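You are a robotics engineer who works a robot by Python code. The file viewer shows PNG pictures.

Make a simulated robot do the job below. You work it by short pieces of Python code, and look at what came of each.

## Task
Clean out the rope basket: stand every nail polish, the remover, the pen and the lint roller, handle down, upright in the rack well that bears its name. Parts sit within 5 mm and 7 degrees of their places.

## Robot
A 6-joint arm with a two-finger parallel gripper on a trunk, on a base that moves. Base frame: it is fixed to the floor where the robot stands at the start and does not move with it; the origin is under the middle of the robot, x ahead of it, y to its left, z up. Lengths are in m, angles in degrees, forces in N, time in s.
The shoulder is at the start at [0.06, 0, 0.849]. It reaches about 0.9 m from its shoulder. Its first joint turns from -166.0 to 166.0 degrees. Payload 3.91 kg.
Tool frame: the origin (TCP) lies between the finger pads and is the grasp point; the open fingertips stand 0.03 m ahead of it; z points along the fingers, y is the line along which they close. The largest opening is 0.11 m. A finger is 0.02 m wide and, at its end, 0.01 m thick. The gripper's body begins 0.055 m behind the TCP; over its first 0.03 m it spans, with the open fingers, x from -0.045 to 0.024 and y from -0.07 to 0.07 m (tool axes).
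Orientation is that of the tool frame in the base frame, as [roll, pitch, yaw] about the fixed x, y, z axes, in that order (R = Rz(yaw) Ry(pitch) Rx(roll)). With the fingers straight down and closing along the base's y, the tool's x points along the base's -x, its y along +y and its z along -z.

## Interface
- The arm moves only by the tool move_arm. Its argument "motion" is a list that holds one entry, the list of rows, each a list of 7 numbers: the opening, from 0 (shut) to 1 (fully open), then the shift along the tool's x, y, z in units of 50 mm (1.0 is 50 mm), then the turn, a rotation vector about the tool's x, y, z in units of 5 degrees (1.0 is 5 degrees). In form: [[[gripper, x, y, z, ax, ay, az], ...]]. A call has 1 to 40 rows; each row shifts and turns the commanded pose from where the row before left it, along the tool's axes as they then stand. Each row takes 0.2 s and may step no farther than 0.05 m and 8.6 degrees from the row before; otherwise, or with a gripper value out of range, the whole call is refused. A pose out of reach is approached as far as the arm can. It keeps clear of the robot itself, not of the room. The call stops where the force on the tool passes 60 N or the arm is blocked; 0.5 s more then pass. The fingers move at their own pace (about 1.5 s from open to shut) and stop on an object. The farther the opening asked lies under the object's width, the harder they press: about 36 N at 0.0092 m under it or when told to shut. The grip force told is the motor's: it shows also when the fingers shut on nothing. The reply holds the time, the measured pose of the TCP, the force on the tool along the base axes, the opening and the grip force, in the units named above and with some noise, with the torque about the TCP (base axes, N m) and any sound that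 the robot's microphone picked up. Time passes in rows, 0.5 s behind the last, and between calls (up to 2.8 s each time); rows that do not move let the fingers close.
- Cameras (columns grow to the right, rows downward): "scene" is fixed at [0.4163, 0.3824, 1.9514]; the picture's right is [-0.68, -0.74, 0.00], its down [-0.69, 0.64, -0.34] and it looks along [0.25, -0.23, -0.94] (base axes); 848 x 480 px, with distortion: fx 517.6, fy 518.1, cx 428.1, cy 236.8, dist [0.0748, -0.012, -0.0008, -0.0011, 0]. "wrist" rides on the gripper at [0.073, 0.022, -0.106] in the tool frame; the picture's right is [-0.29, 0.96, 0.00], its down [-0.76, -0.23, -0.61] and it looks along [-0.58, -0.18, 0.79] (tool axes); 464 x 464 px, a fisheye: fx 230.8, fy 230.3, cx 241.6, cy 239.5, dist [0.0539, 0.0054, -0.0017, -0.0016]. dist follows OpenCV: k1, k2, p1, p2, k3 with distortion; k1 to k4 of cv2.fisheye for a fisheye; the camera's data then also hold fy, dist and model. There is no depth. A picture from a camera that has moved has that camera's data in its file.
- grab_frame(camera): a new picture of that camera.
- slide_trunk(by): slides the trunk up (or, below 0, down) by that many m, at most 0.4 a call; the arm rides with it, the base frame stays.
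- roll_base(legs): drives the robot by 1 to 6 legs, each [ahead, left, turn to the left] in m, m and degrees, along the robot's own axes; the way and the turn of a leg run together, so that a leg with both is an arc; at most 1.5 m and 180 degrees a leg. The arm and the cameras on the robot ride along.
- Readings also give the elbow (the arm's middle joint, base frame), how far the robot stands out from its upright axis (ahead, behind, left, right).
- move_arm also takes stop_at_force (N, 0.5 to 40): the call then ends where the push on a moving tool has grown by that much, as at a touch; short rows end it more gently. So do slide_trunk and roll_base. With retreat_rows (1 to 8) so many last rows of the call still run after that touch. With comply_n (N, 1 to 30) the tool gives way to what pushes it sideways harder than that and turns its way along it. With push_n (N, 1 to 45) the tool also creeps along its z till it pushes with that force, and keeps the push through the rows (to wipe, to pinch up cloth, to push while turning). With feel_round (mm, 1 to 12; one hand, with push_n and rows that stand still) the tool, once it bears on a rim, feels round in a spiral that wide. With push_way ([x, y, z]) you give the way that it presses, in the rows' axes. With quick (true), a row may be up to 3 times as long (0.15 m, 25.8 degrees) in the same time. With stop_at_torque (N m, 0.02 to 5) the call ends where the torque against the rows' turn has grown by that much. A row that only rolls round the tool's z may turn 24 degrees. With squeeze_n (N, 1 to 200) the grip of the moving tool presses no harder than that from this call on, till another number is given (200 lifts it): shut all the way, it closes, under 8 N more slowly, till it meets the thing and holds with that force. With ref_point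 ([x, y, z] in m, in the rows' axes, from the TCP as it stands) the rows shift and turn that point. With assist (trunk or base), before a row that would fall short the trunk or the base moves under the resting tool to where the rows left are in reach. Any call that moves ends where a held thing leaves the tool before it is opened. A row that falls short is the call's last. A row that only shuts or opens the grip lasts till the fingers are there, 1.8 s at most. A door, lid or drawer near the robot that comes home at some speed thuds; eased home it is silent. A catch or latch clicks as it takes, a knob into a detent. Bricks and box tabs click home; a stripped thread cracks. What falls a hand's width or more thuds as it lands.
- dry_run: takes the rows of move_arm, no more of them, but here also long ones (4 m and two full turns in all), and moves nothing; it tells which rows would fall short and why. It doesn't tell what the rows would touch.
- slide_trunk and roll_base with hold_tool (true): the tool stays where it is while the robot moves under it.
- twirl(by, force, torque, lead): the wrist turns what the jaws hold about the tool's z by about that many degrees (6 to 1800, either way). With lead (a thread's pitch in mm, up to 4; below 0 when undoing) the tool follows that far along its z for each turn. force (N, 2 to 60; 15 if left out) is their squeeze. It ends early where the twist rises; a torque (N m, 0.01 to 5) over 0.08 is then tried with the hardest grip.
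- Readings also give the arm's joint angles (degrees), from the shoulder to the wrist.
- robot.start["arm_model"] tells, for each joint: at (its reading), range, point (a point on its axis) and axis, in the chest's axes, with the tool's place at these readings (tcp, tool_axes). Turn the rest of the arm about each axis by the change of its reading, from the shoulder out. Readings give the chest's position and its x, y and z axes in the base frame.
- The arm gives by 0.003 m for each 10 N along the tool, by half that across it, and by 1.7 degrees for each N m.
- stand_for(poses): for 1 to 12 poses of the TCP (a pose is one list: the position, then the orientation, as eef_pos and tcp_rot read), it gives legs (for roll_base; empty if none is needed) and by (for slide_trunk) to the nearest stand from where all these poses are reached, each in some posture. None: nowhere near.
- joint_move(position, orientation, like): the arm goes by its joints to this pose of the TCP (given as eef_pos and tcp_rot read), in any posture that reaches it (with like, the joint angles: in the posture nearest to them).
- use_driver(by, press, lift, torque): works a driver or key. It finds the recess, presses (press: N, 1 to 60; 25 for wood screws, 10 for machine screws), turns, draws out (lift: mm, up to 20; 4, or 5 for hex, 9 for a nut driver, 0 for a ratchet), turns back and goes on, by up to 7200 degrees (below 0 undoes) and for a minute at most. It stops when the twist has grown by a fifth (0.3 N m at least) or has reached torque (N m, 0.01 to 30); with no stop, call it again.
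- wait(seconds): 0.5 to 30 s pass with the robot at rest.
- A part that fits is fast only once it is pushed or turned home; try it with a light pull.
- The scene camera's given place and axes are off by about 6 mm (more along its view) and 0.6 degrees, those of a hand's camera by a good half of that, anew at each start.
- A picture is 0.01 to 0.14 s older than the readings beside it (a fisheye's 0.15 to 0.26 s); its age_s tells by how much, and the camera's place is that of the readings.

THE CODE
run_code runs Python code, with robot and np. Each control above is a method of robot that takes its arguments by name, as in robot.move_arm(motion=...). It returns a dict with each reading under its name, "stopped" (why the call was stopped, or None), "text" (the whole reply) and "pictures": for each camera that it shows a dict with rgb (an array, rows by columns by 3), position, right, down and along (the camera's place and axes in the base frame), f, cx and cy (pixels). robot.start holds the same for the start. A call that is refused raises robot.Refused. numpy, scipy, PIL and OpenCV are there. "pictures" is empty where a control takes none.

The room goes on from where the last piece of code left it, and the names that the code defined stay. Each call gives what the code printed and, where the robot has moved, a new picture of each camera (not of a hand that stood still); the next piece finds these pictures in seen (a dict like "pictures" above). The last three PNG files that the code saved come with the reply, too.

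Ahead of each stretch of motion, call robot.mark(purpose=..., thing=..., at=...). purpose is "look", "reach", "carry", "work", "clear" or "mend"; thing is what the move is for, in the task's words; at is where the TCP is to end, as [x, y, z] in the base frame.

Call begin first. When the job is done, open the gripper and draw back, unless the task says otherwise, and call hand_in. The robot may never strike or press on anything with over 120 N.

Request:
begin()

```text
The code runs in /workdir/runs/start0.
clock: 0.0
eef_pos: [0.2653, 0.2554, 1.125]
tcp_rot: [179.9, 0.2, -180.0]
contact_force: [-0.2, 0.2, 0.0]
torque: [0.01, 0.02, 0.01]
width: 0.1098
gripper_force: 0.1
joint angles: [-51.2, 6.4, 0.0, 58.3, 0.0, 115.2, 51.2]
elbow: [0.0678, 0.0062, 1.2165]
trunk travel left (down, up): [-0.289, 0.301]
robot x, y, heading: [0.0011, -0.0004, 0.1]
stands out: [0.32, 0.296, 0.326, 0.296]
chest position: [0.0011, -0.0003, 0.8489]
chest axes: [[1.0, 0.0, -0.0001], [0.0, 1.0, -0.0009], [0.0001, 0.0009, 1.0]]
at 0 s; pictures: scene, wrist
```

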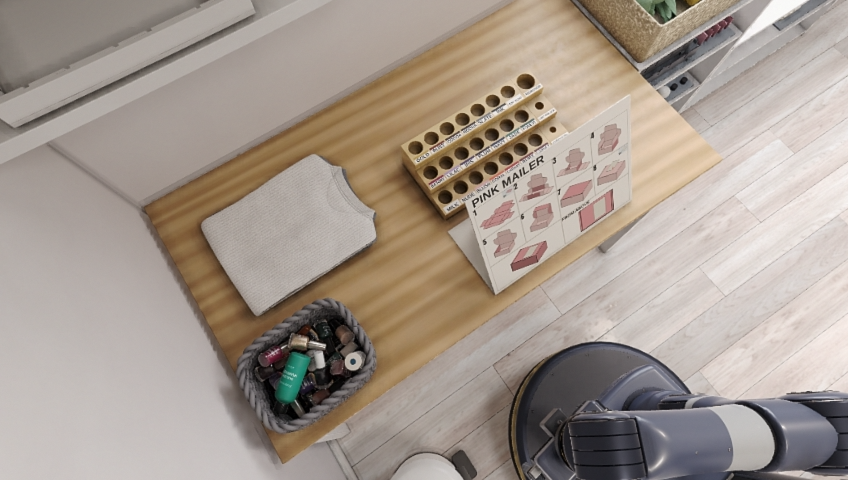

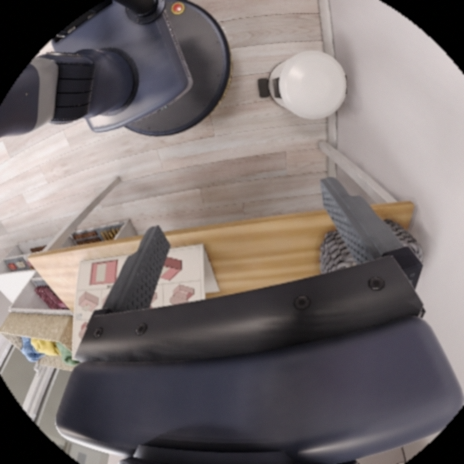

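```python
import cv2, json
from PIL import Image
print(robot.start.keys())
for k,v in robot.start.items():
    if k not in('pictures','text'): print(k,v)
for n,p in robot.start['pictures'].items():
    print(n,{k:v for k,v in p.items() if k!='rgb'})
p=robot.start['pictures']['scene']
im=p['rgb']
def crop(im,x0,y0,x1,y1,s,name):
    c=cv2.resize(im[y0:y1,x0:x1],None,fx=s,fy=s,interpolation=cv2.INTER_CUBIC)
    Image.fromarray(c).save(name)
crop(im,390,60,640,300,5,'a.png')
crop(im,225,285,390,445,7,'b.png')
print([m for m in dir(robot) if not m.startswith('_')])
```

```text
dict_keys(['stopped', 'text', 'clock', 'eef_pos', 'tcp_rot', 'contact_force', 'torque', 'width', 'gripper_force', 'joint angles', 'elbow', 'trunk travel left (down, up)', 'robot x, y, heading', 'stands out', 'chest position', 'chest axes', 'pictures', 'arm_model'])
stopped None
clock 0.0
eef_pos [0.2653, 0.2554, 1.125]
tcp_rot [179.9, 0.2, -180.0]
contact_force [-0.2, 0.2, 0.0]
torque [0.01, 0.02, 0.01]
width 0.1098
gripper_force 0.1
joint angles [-51.2, 6.4, 0.0, 58.3, 0.0, 115.2, 51.2]
elbow [0.0678, 0.0062, 1.2165]
trunk travel left (down, up) [-0.289, 0.301]
robot x, y, heading [0.0011, -0.0004, 0.1]
stands out [0.32, 0.296, 0.326, 0.296]
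chest position [0.0011, -0.0003, 0.8489]
chest axes [[1.0, 0.0, -0.0001], [0.0, 1.0, -0.0009], [0.0001, 0.0009, 1.0]]
arm_model {'at': [-51.16, 6.39, 0.0, 58.3, 0.0, 115.16, 51.15], 'range': [[-164.0, 164.0], [-84.0, 118.0], [0.0, 0.0], [2.0, 152.0], [-164.0, 164.0], [-115.0, 115.0], [-172.0, 172.0]], 'point': [[0.06, -0.0006, -0.1655], [0.06, -0.0007, 0.0002], [0.0676, 0.0086, 0.1087], [0.0666, 0.0073, 0.3652], [0.1356, 0.0929, 0.3842], [0.2652, 0.2537, 0.482], [0.2653, 0.2539, 0.412]], 'axis': [[0.0001, 0.0009, -1.0], [-0.7789, 0.6272, 0.0005], [0.0, 0.0, 0.0], [-0.7789, 0.6272, 0.0005], [0.567, 0.7037, 0.4282], [-0.7788, 0.6272, 0.0004], [0.0017, 0.0028, -1.0]], 'slides': [False, False, False, False, False, False, False], 'tcp': [0.2655, 0.2543, 0.277], 'tool_axes': [[-1.0, 0.0, -0.0017], [0.0, 1.0, 0.0028], [0.0017, 0.0028, -1.0]]}
scene {'position': array([0.4163, 0.3824, 1.9514]), 'right': array([-0.6752, -0.7376,  0.    ]), 'down': array([-0.6944,  0.6357, -0.3371]), 'along': array([ 0.2487, -0.2276, -0.9415]), 'f': 517.6, 'cx': 428.1, 'cy': 236.8, 'fy': 518.1, 'dist': array([ 0.0748, -0.012 , -0.0008, -0.0011,  0.    ]), 'model': 'radial', 'age_s': 0.055}
wrist {'position': array([0.1924, 0.2782, 1.2308]), 'right': array([0.2895, 0.9572, 0.0024]), 'down': array([ 0.7581, -0.2308,  0.6098]), 'along': array([ 0.5843, -0.1747, -0.7925]), 'f': 230.8, 'cx': 241.6, 'cy': 239.5, 'fy': 230.3, 'dist': array([ 0.0539,  0.0054, -0.0017, -0.0016]), 'model': 'fisheye', 'age_s': 0.193}
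['Refused', 'start']
at 0 s; pictures: a.png, b.png
```

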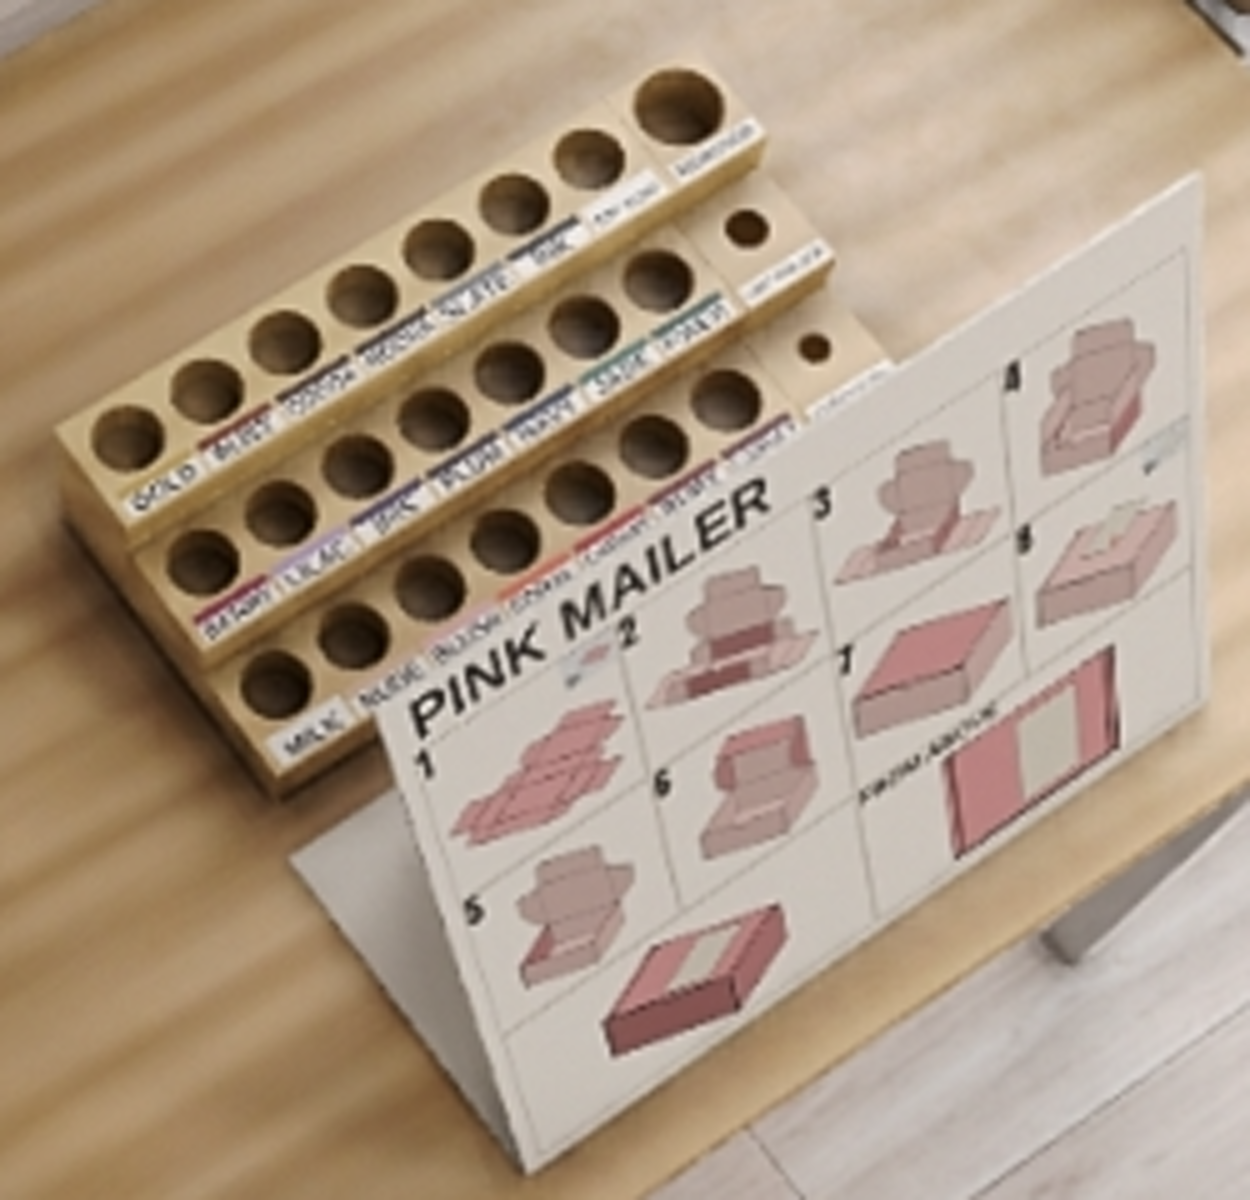

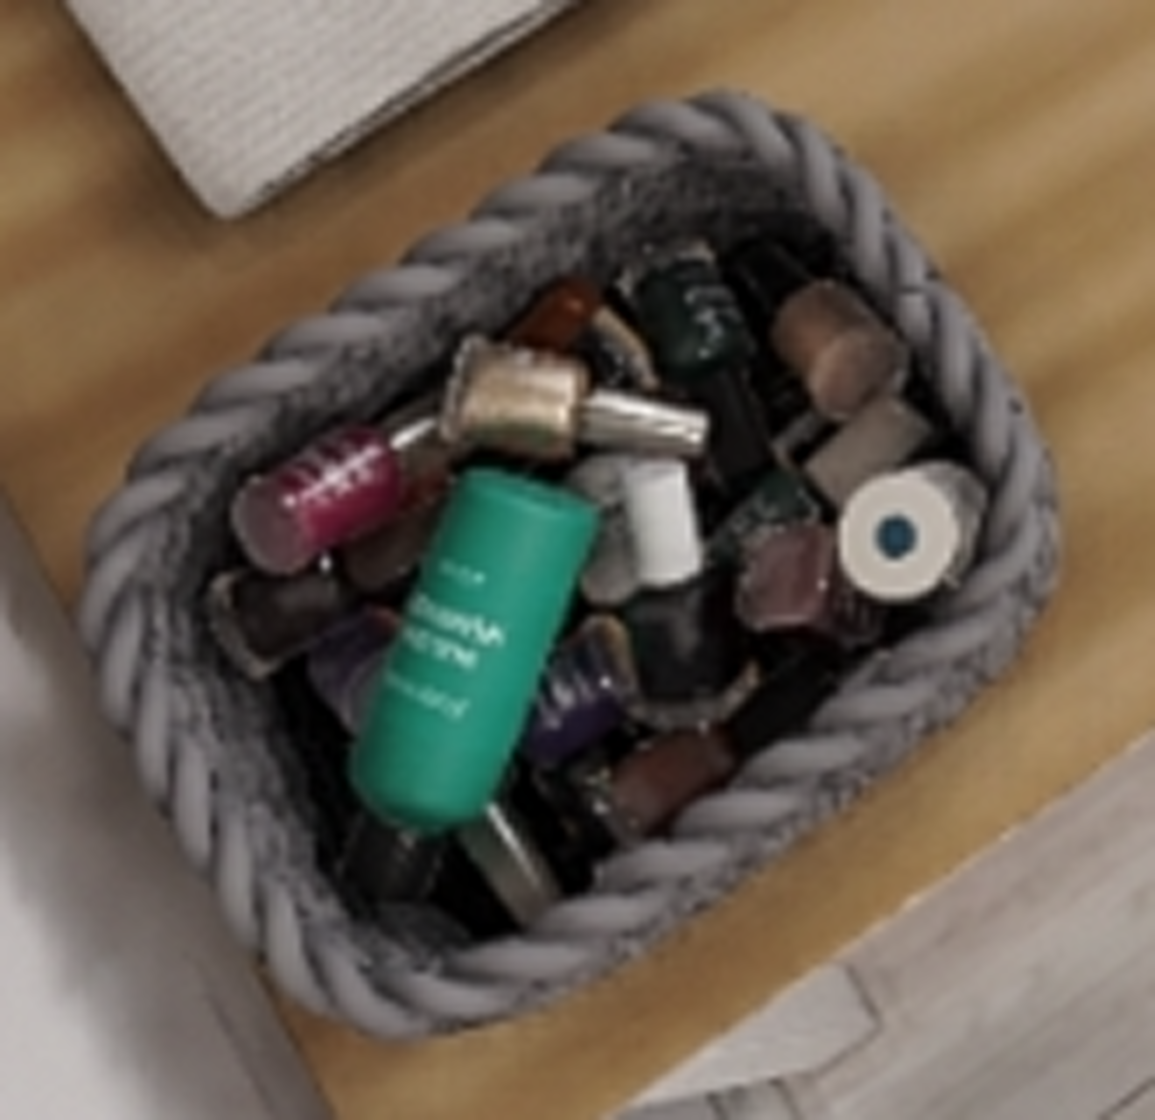

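```python
from scipy.spatial.transform import Rotation as Rot
from scipy.optimize import least_squares
np.set_printoptions(precision=4,suppress=True,linewidth=150)
def camR(p): return np.array([p['right'],p['down'],p['along']])
def Kmat(p): return np.array([[p['f'],0,p['cx']],[0,p['fy'],p['cy']],[0,0,1.]])
def ray(p,uv):
    uv=np.array(uv,float).reshape(-1,1,2)
    if p['model']=='fisheye':
        x=(uv[:,0,0]-p['cx'])/p['f']; y=(uv[:,0,1]-p['cy'])/p['fy']
        td=np.hypot(x,y); k=p['dist']; t=td.copy()
        for _ in range(12):
            f=t*(1+k[0]*t**2+k[1]*t**4+k[2]*t**6+k[3]*t**8)-td
            df=1+3*k[0]*t**2+5*k[1]*t**4+7*k[2]*t**6+9*k[3]*t**8
            t=t-f/df
        s=np.sin(t)/np.maximum(td,1e-9)
        d=np.stack([x*s,y*s,np.cos(t)],1)
    else:
        n=cv2.undistortPoints(uv,Kmat(p),np.array(p['dist']))[:,0]
        d=np.c_[n,np.ones(len(n))]
    d=d@camR(p); d/=np.linalg.norm(d,axis=1,keepdims=True)
    return d if len(d)>1 else d[0]
def proj(p,X):
    X=np.array(X,float); sh=X.shape[:-1]
    c=(X.reshape(-1,3)-p['position'])@camR(p).T
    k=p['dist']
    if p['model']=='fisheye':
        r=np.hypot(c[:,0],c[:,1]); t=np.arctan2(r,c[:,2])
        td=t*(1+k[0]*t**2+k[1]*t**4+k[2]*t**6+k[3]*t**8)
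        s=td/np.maximum(r,1e-12); x=c[:,0]*s;y=c[:,1]*s
    else:
        a=c[:,0]/c[:,2];b=c[:,1]/c[:,2];r2=a*a+b*b
        q=1+k[0]*r2+k[1]*r2**2+k[4]*r2**3
        x=a*q+2*k[2]*a*b+k[3]*(r2+2*a*a); y=b*q+k[2]*(r2+2*b*b)+2*k[3]*a*b
    return np.stack([x*p['f']+p['cx'],y*p['fy']+p['cy']],1).reshape(sh+(2,))
def atz(p,uv,z):
    d=ray(p,uv); o=np.array(p['position'])
    return o+d*((z-o[2])/d[...,2])[...,None] if d.ndim>1 else o+d*(z-o[2])/d[2]
def tri(obs):
    A=np.zeros((3,3));b=np.zeros(3)
    for p,uv in obs:
        d=ray(p,uv);M=np.eye(3)-np.outer(d,d);A+=M;b+=M@np.array(p['position'])
    X=np.linalg.solve(A,b)
    return X,[np.round(proj(p,X)-uv,1) for p,uv in obs]
def avg(cam,n=6):
    ps=[robot.grab_frame(camera=cam)['pictures'][cam] for _ in range(n)]
    p=dict(ps[-1]); p['rgb']=np.mean([q['rgb'].astype(np.float32) for q in ps],0)
    for k in('position','right','down','along'): p[k]=np.mean([q[k] for q in ps],0)
    return p
def zoom(p,x0,y0,x1,y1,s,name,g=1.0,grid=20):
    im=np.clip(p['rgb'].astype(np.float32),0,255)
    c=cv2.resize(im[y0:y1,x0:x1],None,fx=s,fy=s,interpolation=cv2.INTER_LANCZOS4)
    c=(255*(np.clip(c,0,255)/255)**g).astype(np.uint8).copy()
    if grid:
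        for x in range((x0//grid+1)*grid,x1,grid):
            u=int((x-x0+.5)*s); cv2.line(c,(u,0),(u,10),(255,255,0),1); cv2.putText(c,str(x),(u-12,22),0,.4,(255,255,0),1)
        for y in range((y0//grid+1)*grid,y1,grid):
            v=int((y-y0+.5)*s); cv2.line(c,(0,v),(10,v),(255,255,0),1); cv2.putText(c,str(y),(12,v+4),0,.4,(255,255,0),1)
    if name: Image.fromarray(c).save(name)
    return c
S0=avg('scene',12); W0=avg('wrist',6)
zoom(S0,390,60,640,300,5,'a.png')
zoom(S0,225,285,390,445,7,'b.png',0.65)
zoom(W0,0,160,464,380,3,'c.png')
```

```text
at 0 s; pictures: a.png, b.png, c.png
```

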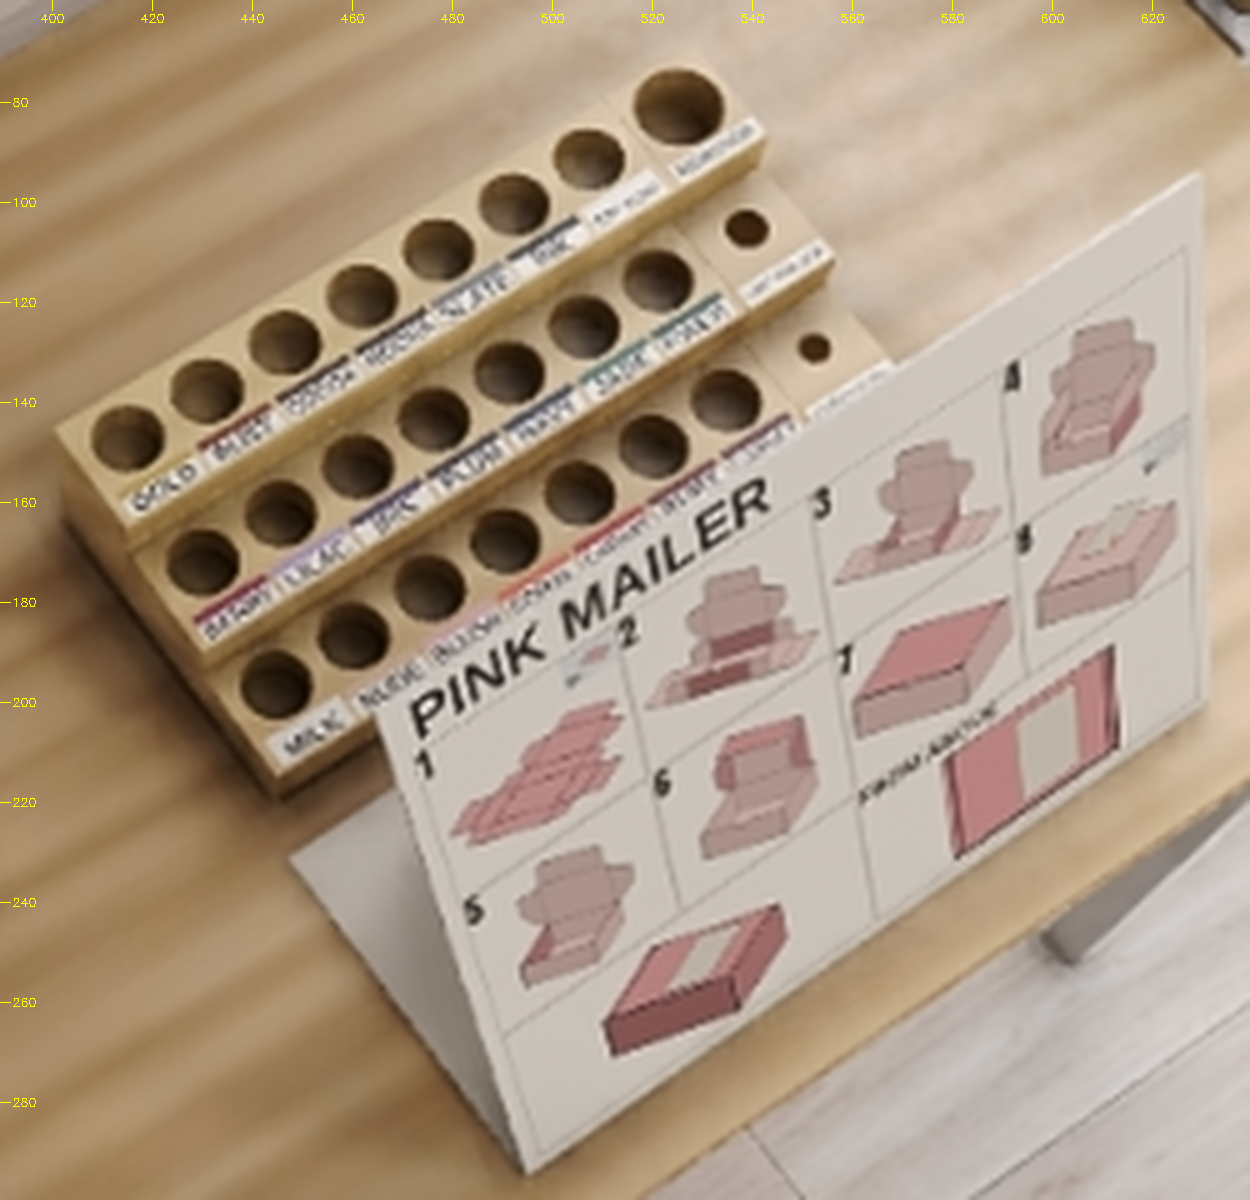

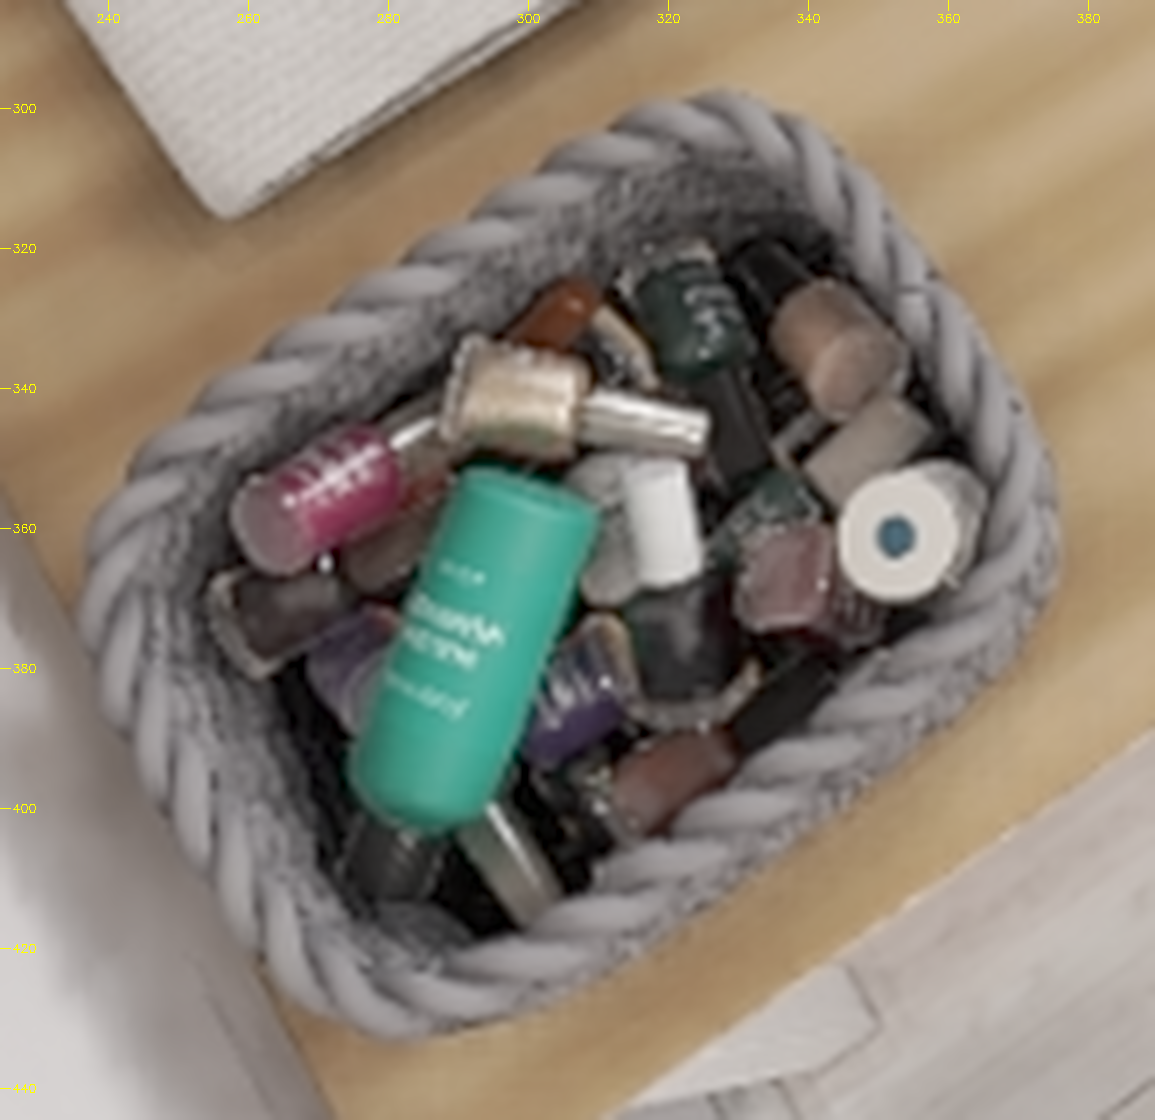

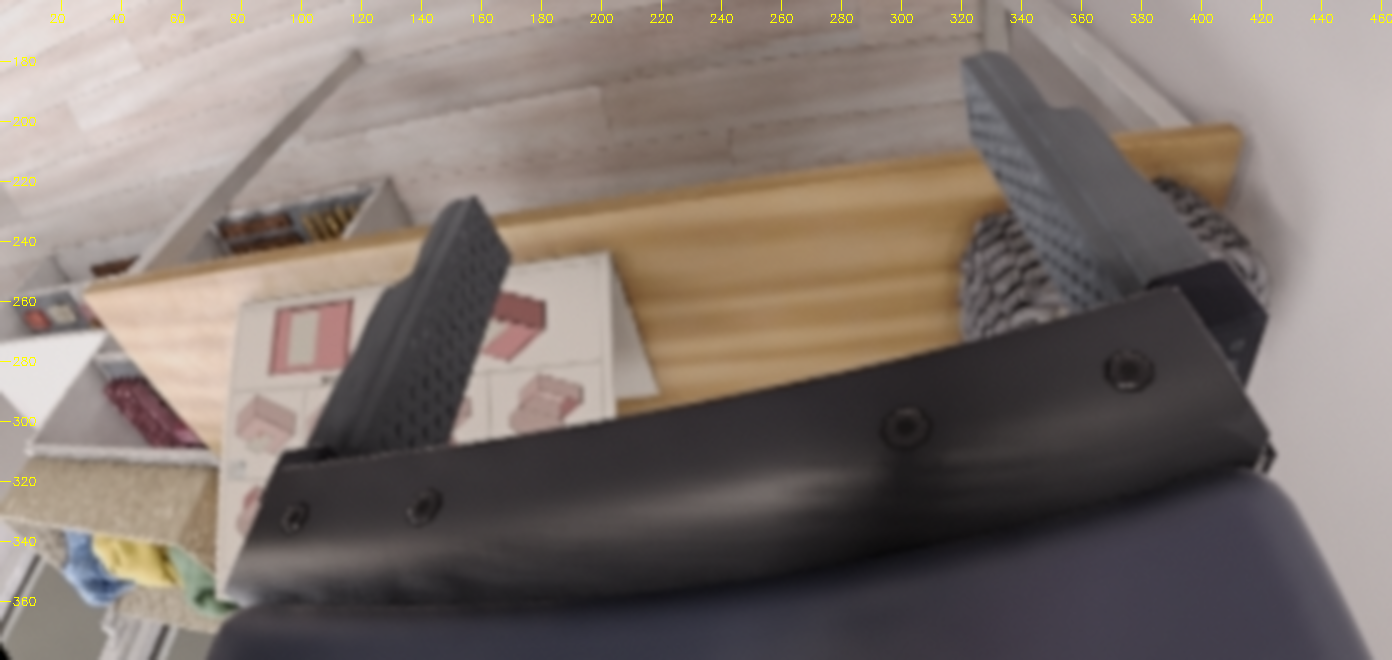

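```python
pts={'card_bl':((494.8,294),(202.5,244)),'card_br':((631,201.5),(80,260)),'card_back':((447,231.5),(219,291)),'desk_l':((283,462),(413,203)),'desk_r':((721,158),(28,256))}
for k,(a,b) in pts.items(): print(k,tri([(S0,a),(W0,b)]))
for z in (0.72,0.76):
  for k,uv in dict(deskBL=(142,207),deskFL=(283,462),deskFR=(721,158),rackFL=(445,220),rackBL=(402,163),sw1=(257,315),sw2=(376,238),sw3=(316,154),sw4=(201,224)).items(): print(z,k,atz(S0,uv,z))
zoom(S0,0,0,848,480,2,'a.png',grid=40);
```

```text
card_bl (array([0.5192, 0.0757, 0.7668]), [array([ 0.4, -0.2]), array([ 0.4, -0.1])])
card_br (array([ 0.4586, -0.3305,  0.7755]), [array([0.2, 0. ]), array([0.2, 0. ])])
card_back (array([0.7077, 0.0515, 0.7678]), [array([ 0.5, -0.3]), array([ 0.5, -0.1])])
desk_l (array([0.5669, 0.6588, 0.7473]), [array([-0.4,  1.9]), array([-0.9,  0.9])])
desk_r (array([ 0.3853, -0.5942,  0.761 ]), [array([0.7, 0.1]), array([0.4, 0.2])])
0.72 deskBL [1.2871 0.5631 0.72  ]
0.72 deskFL [0.5727 0.6622 0.72  ]
0.72 deskFR [ 0.3857 -0.6268  0.72  ]
0.72 rackFL [0.746  0.0221 0.72  ]
0.72 rackBL [ 0.9418 -0.0046  0.72  ]
0.72 sw1 [0.8704 0.5174 0.72  ]
0.72 sw2 [0.8279 0.1838 0.72  ]
0.72 sw3 [1.1156 0.1469 0.72  ]
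0.72 sw4 [1.1516 0.4825 0.72  ]
0.76 deskBL [1.2588 0.5572 0.76  ]
0.76 deskFL [0.5676 0.6532 0.76  ]
0.76 deskFR [ 0.3867 -0.594   0.76  ]
0.76 rackFL [0.7353 0.0338 0.76  ]
0.76 rackBL [0.9248 0.0079 0.76  ]
0.76 sw1 [0.8556 0.5131 0.76  ]
0.76 sw2 [0.8146 0.1903 0.76  ]
0.76 sw3 [1.0929 0.1546 0.76  ]
0.76 sw4 [1.1278 0.4792 0.76  ]
at 0 s; pictures: a.png
```

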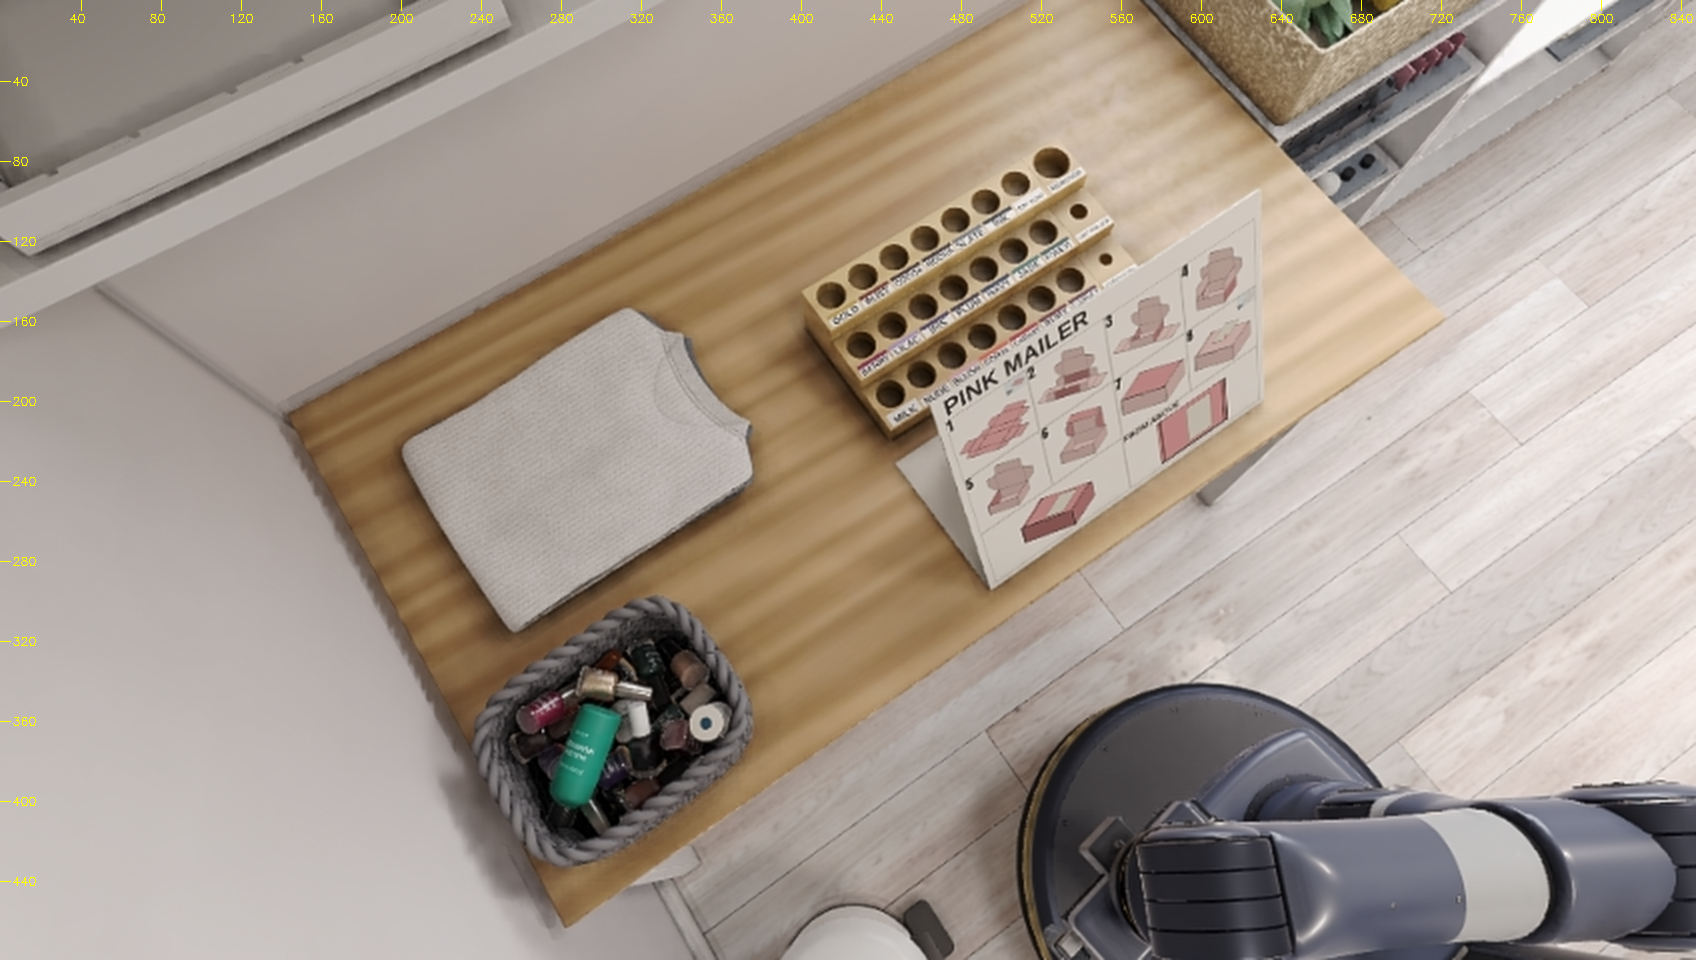

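```python
import time, os, pickle
print(os.cpu_count())
TH=np.radians(-8.25)
Rd=np.array([[np.cos(TH),-np.sin(TH),0],[np.sin(TH),np.cos(TH),0],[0,0,1]])  # desk->base
def D2B(p): return np.array(p,float)@Rd.T
def B2D(p): return np.array(p,float)@Rd
def ortho(p,u0,u1,v0,v1,z,res,name=None,g=1.0,step=0.05):
    us=np.arange(u1,u0,-res); vs=np.arange(v1,v0,-res)
    U,V=np.meshgrid(us,vs,indexing='ij')
    X=D2B(np.stack([U,V,np.full_like(U,z)],-1))
    m=proj(p,X).astype(np.float32)
    c=cv2.remap(p['rgb'].astype(np.float32),m[...,0],m[...,1],cv2.INTER_CUBIC)
    c=(255*(np.clip(c,0,255)/255)**g).astype(np.uint8).copy()
    for u in np.arange(np.ceil(u0/step)*step,u1,step):
        r=int((u1-u)/res); cv2.line(c,(0,r),(10,r),(255,255,0),1); cv2.putText(c,'%.2f'%u,(12,r+4),0,.4,(255,255,0),1)
    for v in np.arange(np.ceil(v0/step)*step,v1,step):
        r=int((v1-v)/res); cv2.line(c,(r,0),(r,10),(255,255,0),1); cv2.putText(c,'%.2f'%v,(r-14,22),0,.4,(255,255,0),1)
    if name: Image.fromarray(c).save(name)
    return c
ortho(S0,0.35,1.25,-0.6,0.85,0.76,0.001,'a.png',step=0.1)
bl=B2D(atz(S0,(494.8,294),0.76)); br=B2D(atz(S0,(631,201.5),0.76)); bk=B2D(atz(S0,(447,231.5),0.76));print(bl,br,bk)
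for z in (0.95,0.98,1.0,1.02,1.05): print(z,B2D(atz(S0,(464.5,201.5),z)),B2D(atz(S0,(629.5,94),z)))
zoom(W0,0,0,464,232,3,'b.png');
```

```text
2
[0.5039 0.1489 0.76  ] [ 0.5036 -0.2699  0.76  ] [0.6952 0.1522 0.76  ]
0.95 [0.6757 0.1289 0.95  ] [ 0.6803 -0.3278  0.95  ]
0.98 [0.6662 0.1381 0.98  ] [ 0.6706 -0.3048  0.98  ]
1.0 [0.6598 0.1443 1.    ] [ 0.6641 -0.2895  1.    ]
1.02 [0.6535 0.1505 1.02  ] [ 0.6577 -0.2742  1.02  ]
1.05 [0.6439 0.1598 1.05  ] [ 0.648  -0.2513  1.05  ]
at 0 s; pictures: a.png, b.png
```

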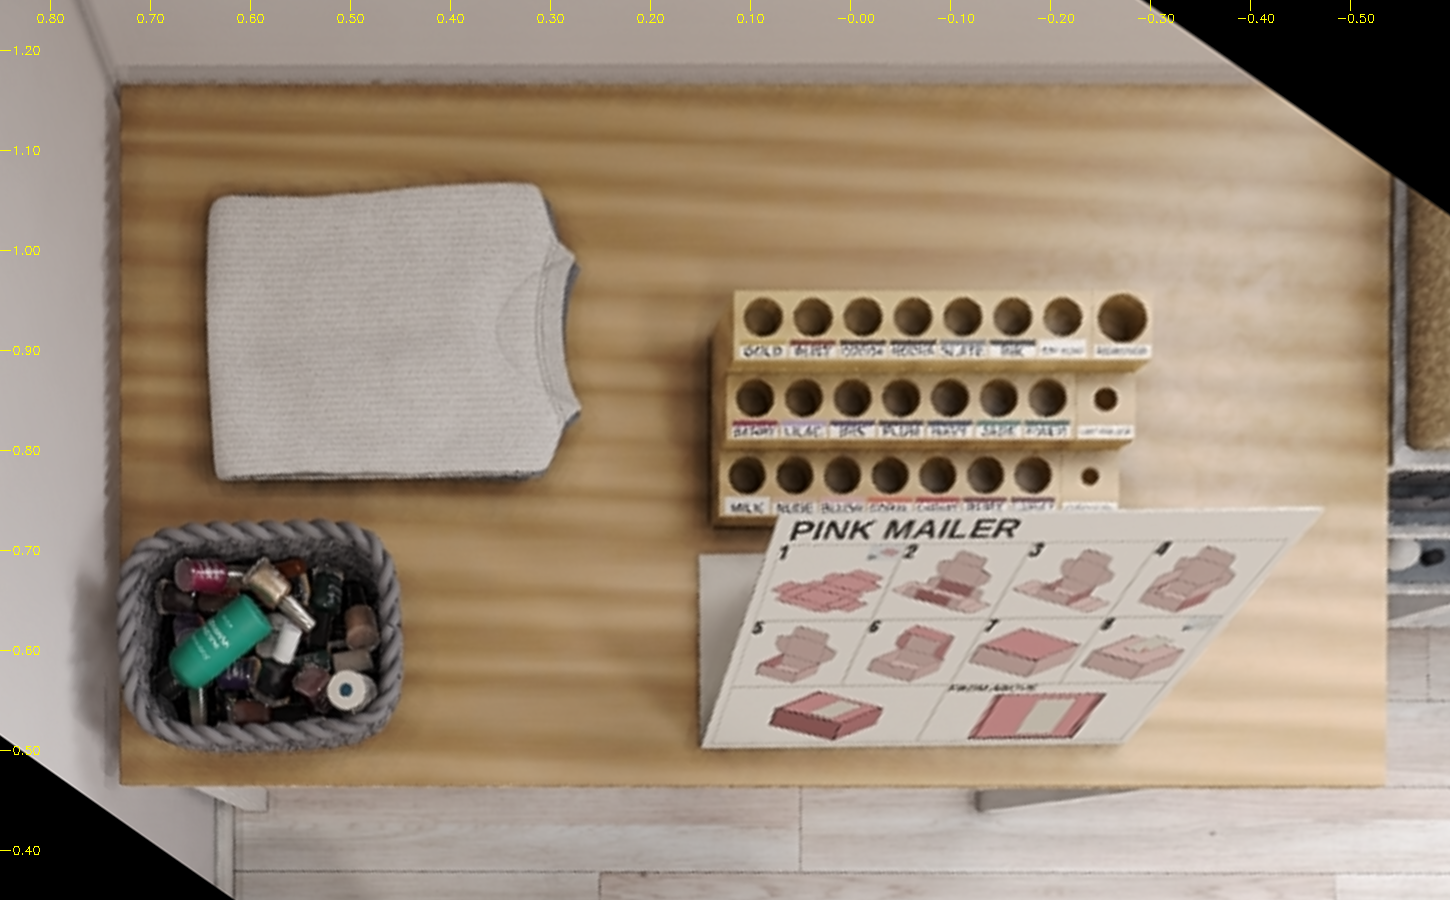

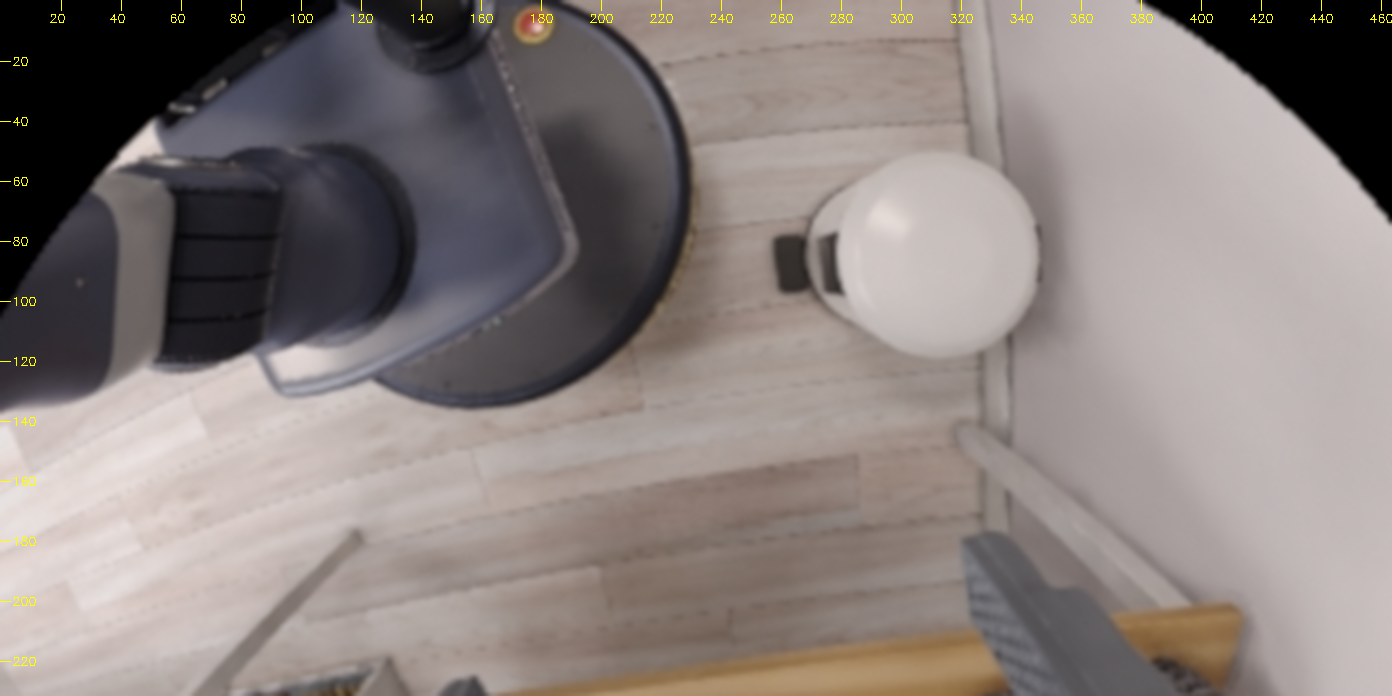

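```python
zoom(S0,380,320,848,480,3,'a.png')
print('pedal',tri([(S0,(463,464)),(W0,(263,87))]))
print('plate',tri([(S0,(651,366)),(W0,(93,131))]))
print('legL',B2D(atz(W0,(321,145),0)),'legR',B2D(atz(W0,(117,178),0)),B2D(atz(S0,(604,251),0)))
for z in (0.62,0.68): print(z,atz(W0,(191,82),z),atz(W0,(93,131),z))
print('bin',[B2D(atz(W0,uv,0.28)) for uv in [(313,85),(279,85),(313,118)]], B2D(atz(W0,(258,87),0.03)))
AM=robot.start['arm_model']
JI=[0,1,3,4,5,6]
JP=np.array(AM['point'])[JI]; JA=np.array(AM['axis'])[JI]; JA/=np.linalg.norm(JA,axis=1,keepdims=True)
Q0=np.array(AM['at'])[JI]; QR=np.array(AM['range'])[JI]
TR0=Rot.from_matrix(np.array(AM['tool_axes']).T).as_matrix(); TP0=np.array(AM['tcp'])
def rodr(a,t):
    K=np.array([[0,-a[2],a[1]],[a[2],0,-a[0]],[-a[1],a[0],0]]);return np.eye(3)+np.sin(t)*K+(1-np.cos(t))*K@K
def fk(q):
    R=np.eye(3);t=np.zeros(3);P=[];A=[]
    for i in range(6):
        P.append(R@JP[i]+t);A.append(R@JA[i])
        Ri=rodr(JA[i],np.radians(q[i]-Q0[i]));t=R@(JP[i]-Ri@JP[i])+t;R=R@Ri
    return R@TP0+t,R@TR0,np.array(P),np.array(A)
print(fk(np.zeros(6)))
print(robot.dry_run(motion=[[[1,-8,4,2,0,0,0]]])['text'])
```

```text
pedal (array([ 0.2354,  0.3812, -0.0616]), [array([-0.2,  0.6]), array([-0.3,  0.3])])
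plate (array([ 0.1585, -0.0893,  0.6981]), [array([1.4, 0.5]), array([1. , 0.7])])
legL [0.5086 0.6898 0.    ] legR [ 0.5047 -0.5148  0.    ] [ 0.4963 -0.4939  0.    ]
0.62 [0.1462 0.1659 0.62  ] [ 0.1503 -0.1454  0.62  ]
0.68 [0.1507 0.1769 0.68  ] [ 0.1544 -0.1038  0.68  ]
bin [array([0.1777, 0.577 , 0.28  ]), array([0.1686, 0.4449, 0.28  ]), array([0.3099, 0.57  , 0.28  ])] [0.1721 0.3813 0.03  ]
(array([ 0.0599, -0.0015,  0.9051]), array([[ 1.    ,  0.0001,  0.    ],
       [-0.0001,  1.    , -0.0009],
       [-0.    ,  0.0009,  1.    ]]), array([[ 0.06  , -0.0006, -0.1655],
       [ 0.06  , -0.0007,  0.0002],
       [ 0.03  , -0.001 ,  0.3641],
       [ 0.0599, -0.0011,  0.4716],
       [ 0.0599, -0.0014,  0.7001],
       [ 0.0599, -0.0014,  0.7701]]), array([[ 0.0001,  0.0009, -1.    ],
       [ 0.    ,  1.    ,  0.0009],
       [ 0.    ,  1.    ,  0.0009],
       [-0.0001, -0.001 ,  1.    ],
       [ 0.0002,  1.    ,  0.0009],
       [ 0.    , -0.0009,  1.    ]]))
would fall short: row 1 (row 1: joint 5 at its end (1 is at the shoulder); short by 0.287 m and 0.0 degrees; no clear posture reaches the last pose from here; it does with the base 0.141 m ahead and 0.141 to the left and the trunk moved by 0.15; with assist the robot looks for a place from which the rows are in reach)
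at 0 s; pictures: scene, wrist, a.png
```

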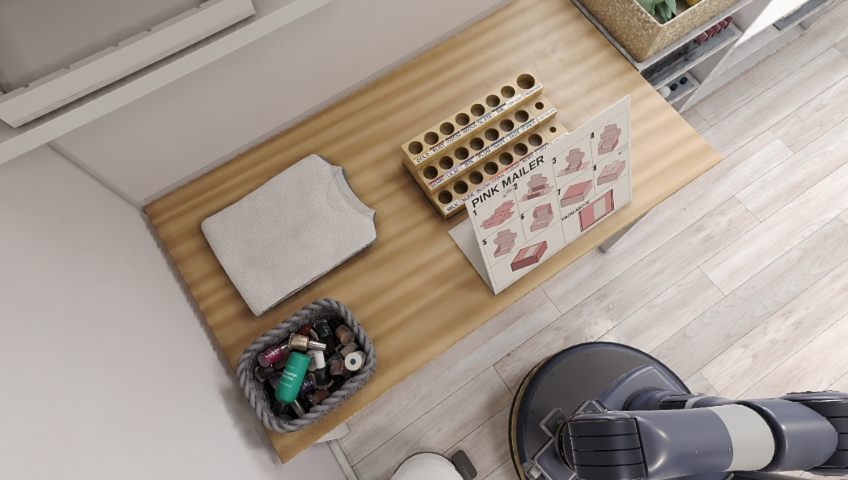

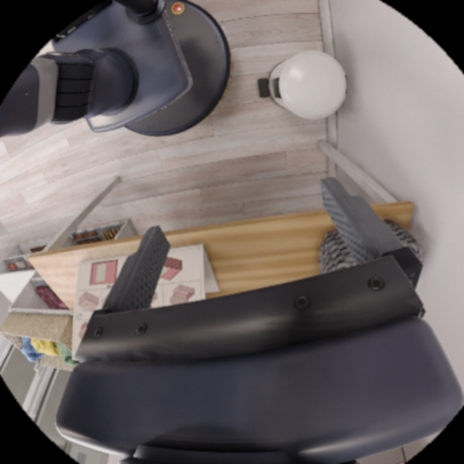

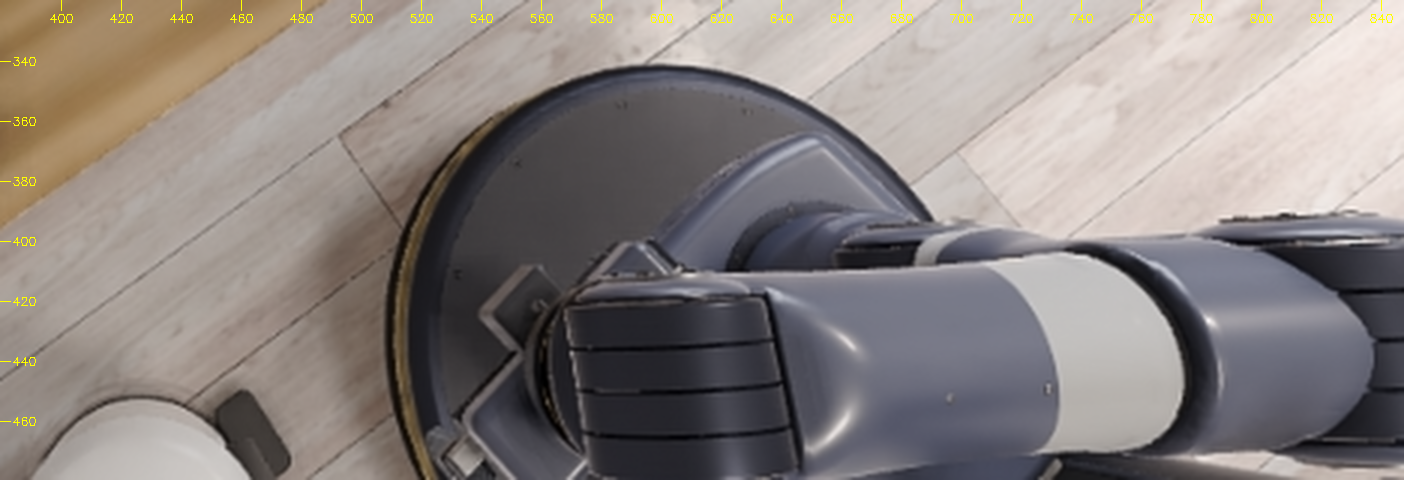

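```python
def Rz(a): a=np.radians(a);return np.array([[np.cos(a),-np.sin(a),0],[np.sin(a),np.cos(a),0],[0,0,1]])
def Ry(a): a=np.radians(a);return np.array([[np.cos(a),0,np.sin(a)],[0,1,0],[-np.sin(a),0,np.cos(a)]])
def Rx(a): a=np.radians(a);return np.array([[1,0,0],[0,np.cos(a),-np.sin(a)],[0,np.sin(a),np.cos(a)]])
def unit(v): v=np.array(v,float);return v/np.linalg.norm(v)
def wrap(a): return (a+180)%360-180
L1=np.hypot(.03,.364);L2=np.hypot(.03,.336);A1=np.degrees(np.arctan2(-.03,.364));A2=np.degrees(np.arctan2(.03,.336));LT=0.205
ST={}
def upd(r):
    ST['r']=r
    ST['p']=np.array(r['eef_pos']);ST['R']=Rot.from_euler('xyz',r['tcp_rot'],degrees=True).as_matrix()
    ST['q']=np.array(r['joint angles'])[JI]
    ST['cp']=np.array(r['chest position']);ST['cR']=Rot.from_matrix(np.array(r['chest axes']).T).as_matrix()
    ST['w']=r['width']
upd(robot.start)
def ik(p,R,cp=None,cR=None):
    cp=ST['cp'] if cp is None else cp; cR=ST['cR'] if cR is None else cR
    Rc=cR.T@R; w=cR.T@(p-cp)-LT*Rc[:,2]-np.array([0.06,0,0])
    q1=-np.degrees(np.arctan2(w[1],w[0])); r=np.hypot(w[0],w[1]); d=np.hypot(r,w[2])
    c=(d*d-L1*L1-L2*L2)/(2*L1*L2)
    if abs(c)>1: return []
    e=np.degrees(np.arccos(c)); q3=e-(A2-A1)
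    q2=np.degrees(np.arctan2(r,w[2])-np.arctan2(L2*np.sin(np.radians(e)),L1+L2*c))-A1
    M=(Rz(-q1)@Ry(q2+q3)).T@Rc
    q5=np.degrees(np.arccos(np.clip(M[2,2],-1,1)));q4=np.degrees(np.arctan2(M[1,2],M[0,2]));q6=np.degrees(np.arctan2(M[2,1],-M[2,0]))
    return [np.array([q1,q2,q3,q4,q5,q6]),np.array([q1,q2,q3,wrap(q4+180),-q5,wrap(q6+180)])]
def margin(q): return np.min(np.minimum(q-QR[:,0],QR[:,1]-q))
def ikn(p,R,qref,**k):
    s=ik(p,R,**k)
    if not s: return None
    s=[qref+wrap(q-qref) for q in s]
    return min(s,key=lambda q:np.abs(q-qref).sum())
def fkw(q,cp=None,cR=None):
    cp=ST['cp'] if cp is None else cp; cR=ST['cR'] if cR is None else cR
    Ra=Rz(-q[0])@Ry(q[1]);Rb=Ra@Ry(q[2]);R=Rb@Rz(q[3])@Ry(q[4])@Rz(q[5])
    s=np.array([0.06,0,0]);e=s+Ra@[-.03,0,.364];w=e+Rb@[.03,0,.336];t=w+LT*R[:,2]
    return cp+cR@t,cR@R,cp+cR@s,cp+cR@e,cp+cR@w
print(ik(ST['p'],ST['R']),ST['q'],fkw(ST['q'])[0],ST['p'])
for z in (0.02,0.04):
  print([B2D(atz(W0,uv,z)) for uv in [(258,79),(259,97)]],[B2D(atz(S0,uv,z)) for uv in [(462,450),(477,473)]])
# overlay base circle
c=zoom(W0,0,0,464,232,3,None)
for z,col in((0.05,(255,0,0)),(0.2,(0,255,0))):
  a=np.linspace(0,2*np.pi,90);X=np.c_[.296*np.cos(a),.296*np.sin(a),np.full(90,z)]
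  for u in proj(W0,X): cv2.circle(c,tuple(int(x) for x in (u+.5)*3),1,col,-1)
Image.fromarray(c).save('a.png')
```

```text
[array([-51.4075,   6.1958,  58.5453,  -0.0731, 115.0121,  51.3764]), array([ -51.4075,    6.1958,   58.5453,  179.9269, -115.0121, -128.6236])] [-51.2   6.4  58.3   0.  115.2  51.2] [0.2665 0.2553 1.1252] [0.2653 0.2554 1.125 ]
[array([0.1334, 0.387 , 0.02  ]), array([0.2219, 0.3804, 0.02  ])] [array([0.2237, 0.3884, 0.02  ]), array([0.1385, 0.3875, 0.02  ])]
[array([0.1337, 0.3856, 0.04  ]), array([0.2207, 0.3791, 0.04  ])] [array([0.2251, 0.3889, 0.04  ]), array([0.1408, 0.388 , 0.04  ])]
at 0 s; pictures: a.png
```

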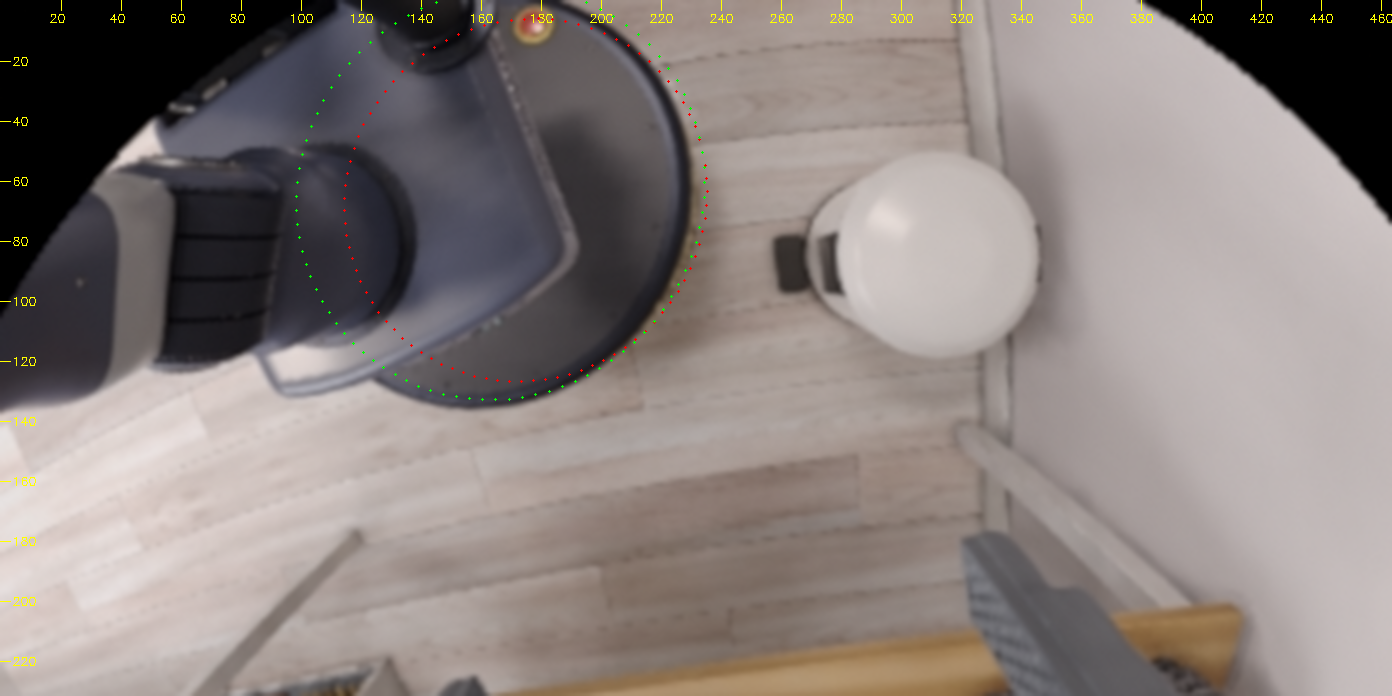

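```python
robot.mark(purpose='reach',thing='rope basket',at=[0.54,0.276,1.365])
r=robot.slide_trunk(by=0.24);print(r['text'])
r=robot.roll_base(legs=[[0.272,0.02,0]]);print(r['text']);upd(r)
```

```text
clock: 3.3
eef_pos: [0.2657, 0.2559, 1.3649]
tcp_rot: [180.0, 0.2, -180.0]
contact_force: [0.3, 0.3, 0.4]
torque: [0.02, 0.01, 0.01]
width: 0.1098
gripper_force: 0.0
joint angles: [-51.1, 6.3, 0.0, 58.5, 0.0, 115.0, 51.1]
elbow: [0.0669, 0.007, 1.4528]
trunk travel left (down, up): [-0.529, 0.061]
robot x, y, heading: [0.0011, -0.0004, 0.1]
stands out: [0.32, 0.296, 0.326, 0.296]
chest position: [0.0006, 0.0015, 1.0896]
chest axes: [[1.0, 0.0, 0.0], [0.0, 1.0, -0.0009], [0.0, 0.0009, 1.0]]
clock: 5.3
eef_pos: [0.536, 0.2756, 1.3647]
tcp_rot: [180.0, 0.2, 179.9]
contact_force: [-0.4, -0.3, -0.4]
torque: [0.03, -0.01, 0.0]
width: 0.1098
gripper_force: 0.0
joint angles: [-51.2, 6.4, 0.0, 58.4, 0.0, 115.1, 51.1]
elbow: [0.3371, 0.028, 1.4541]
trunk travel left (down, up): [-0.529, 0.061]
robot x, y, heading: [0.2695, 0.0183, -0.3]
stands out: [0.32, 0.296, 0.326, 0.296]
chest position: [0.2712, 0.0202, 1.0888]
chest axes: [[1.0, -0.0013, 0.0002], [0.0013, 1.0, -0.0009], [-0.0002, 0.0009, 1.0]]
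at 5 s; pictures: scene, wrist
```

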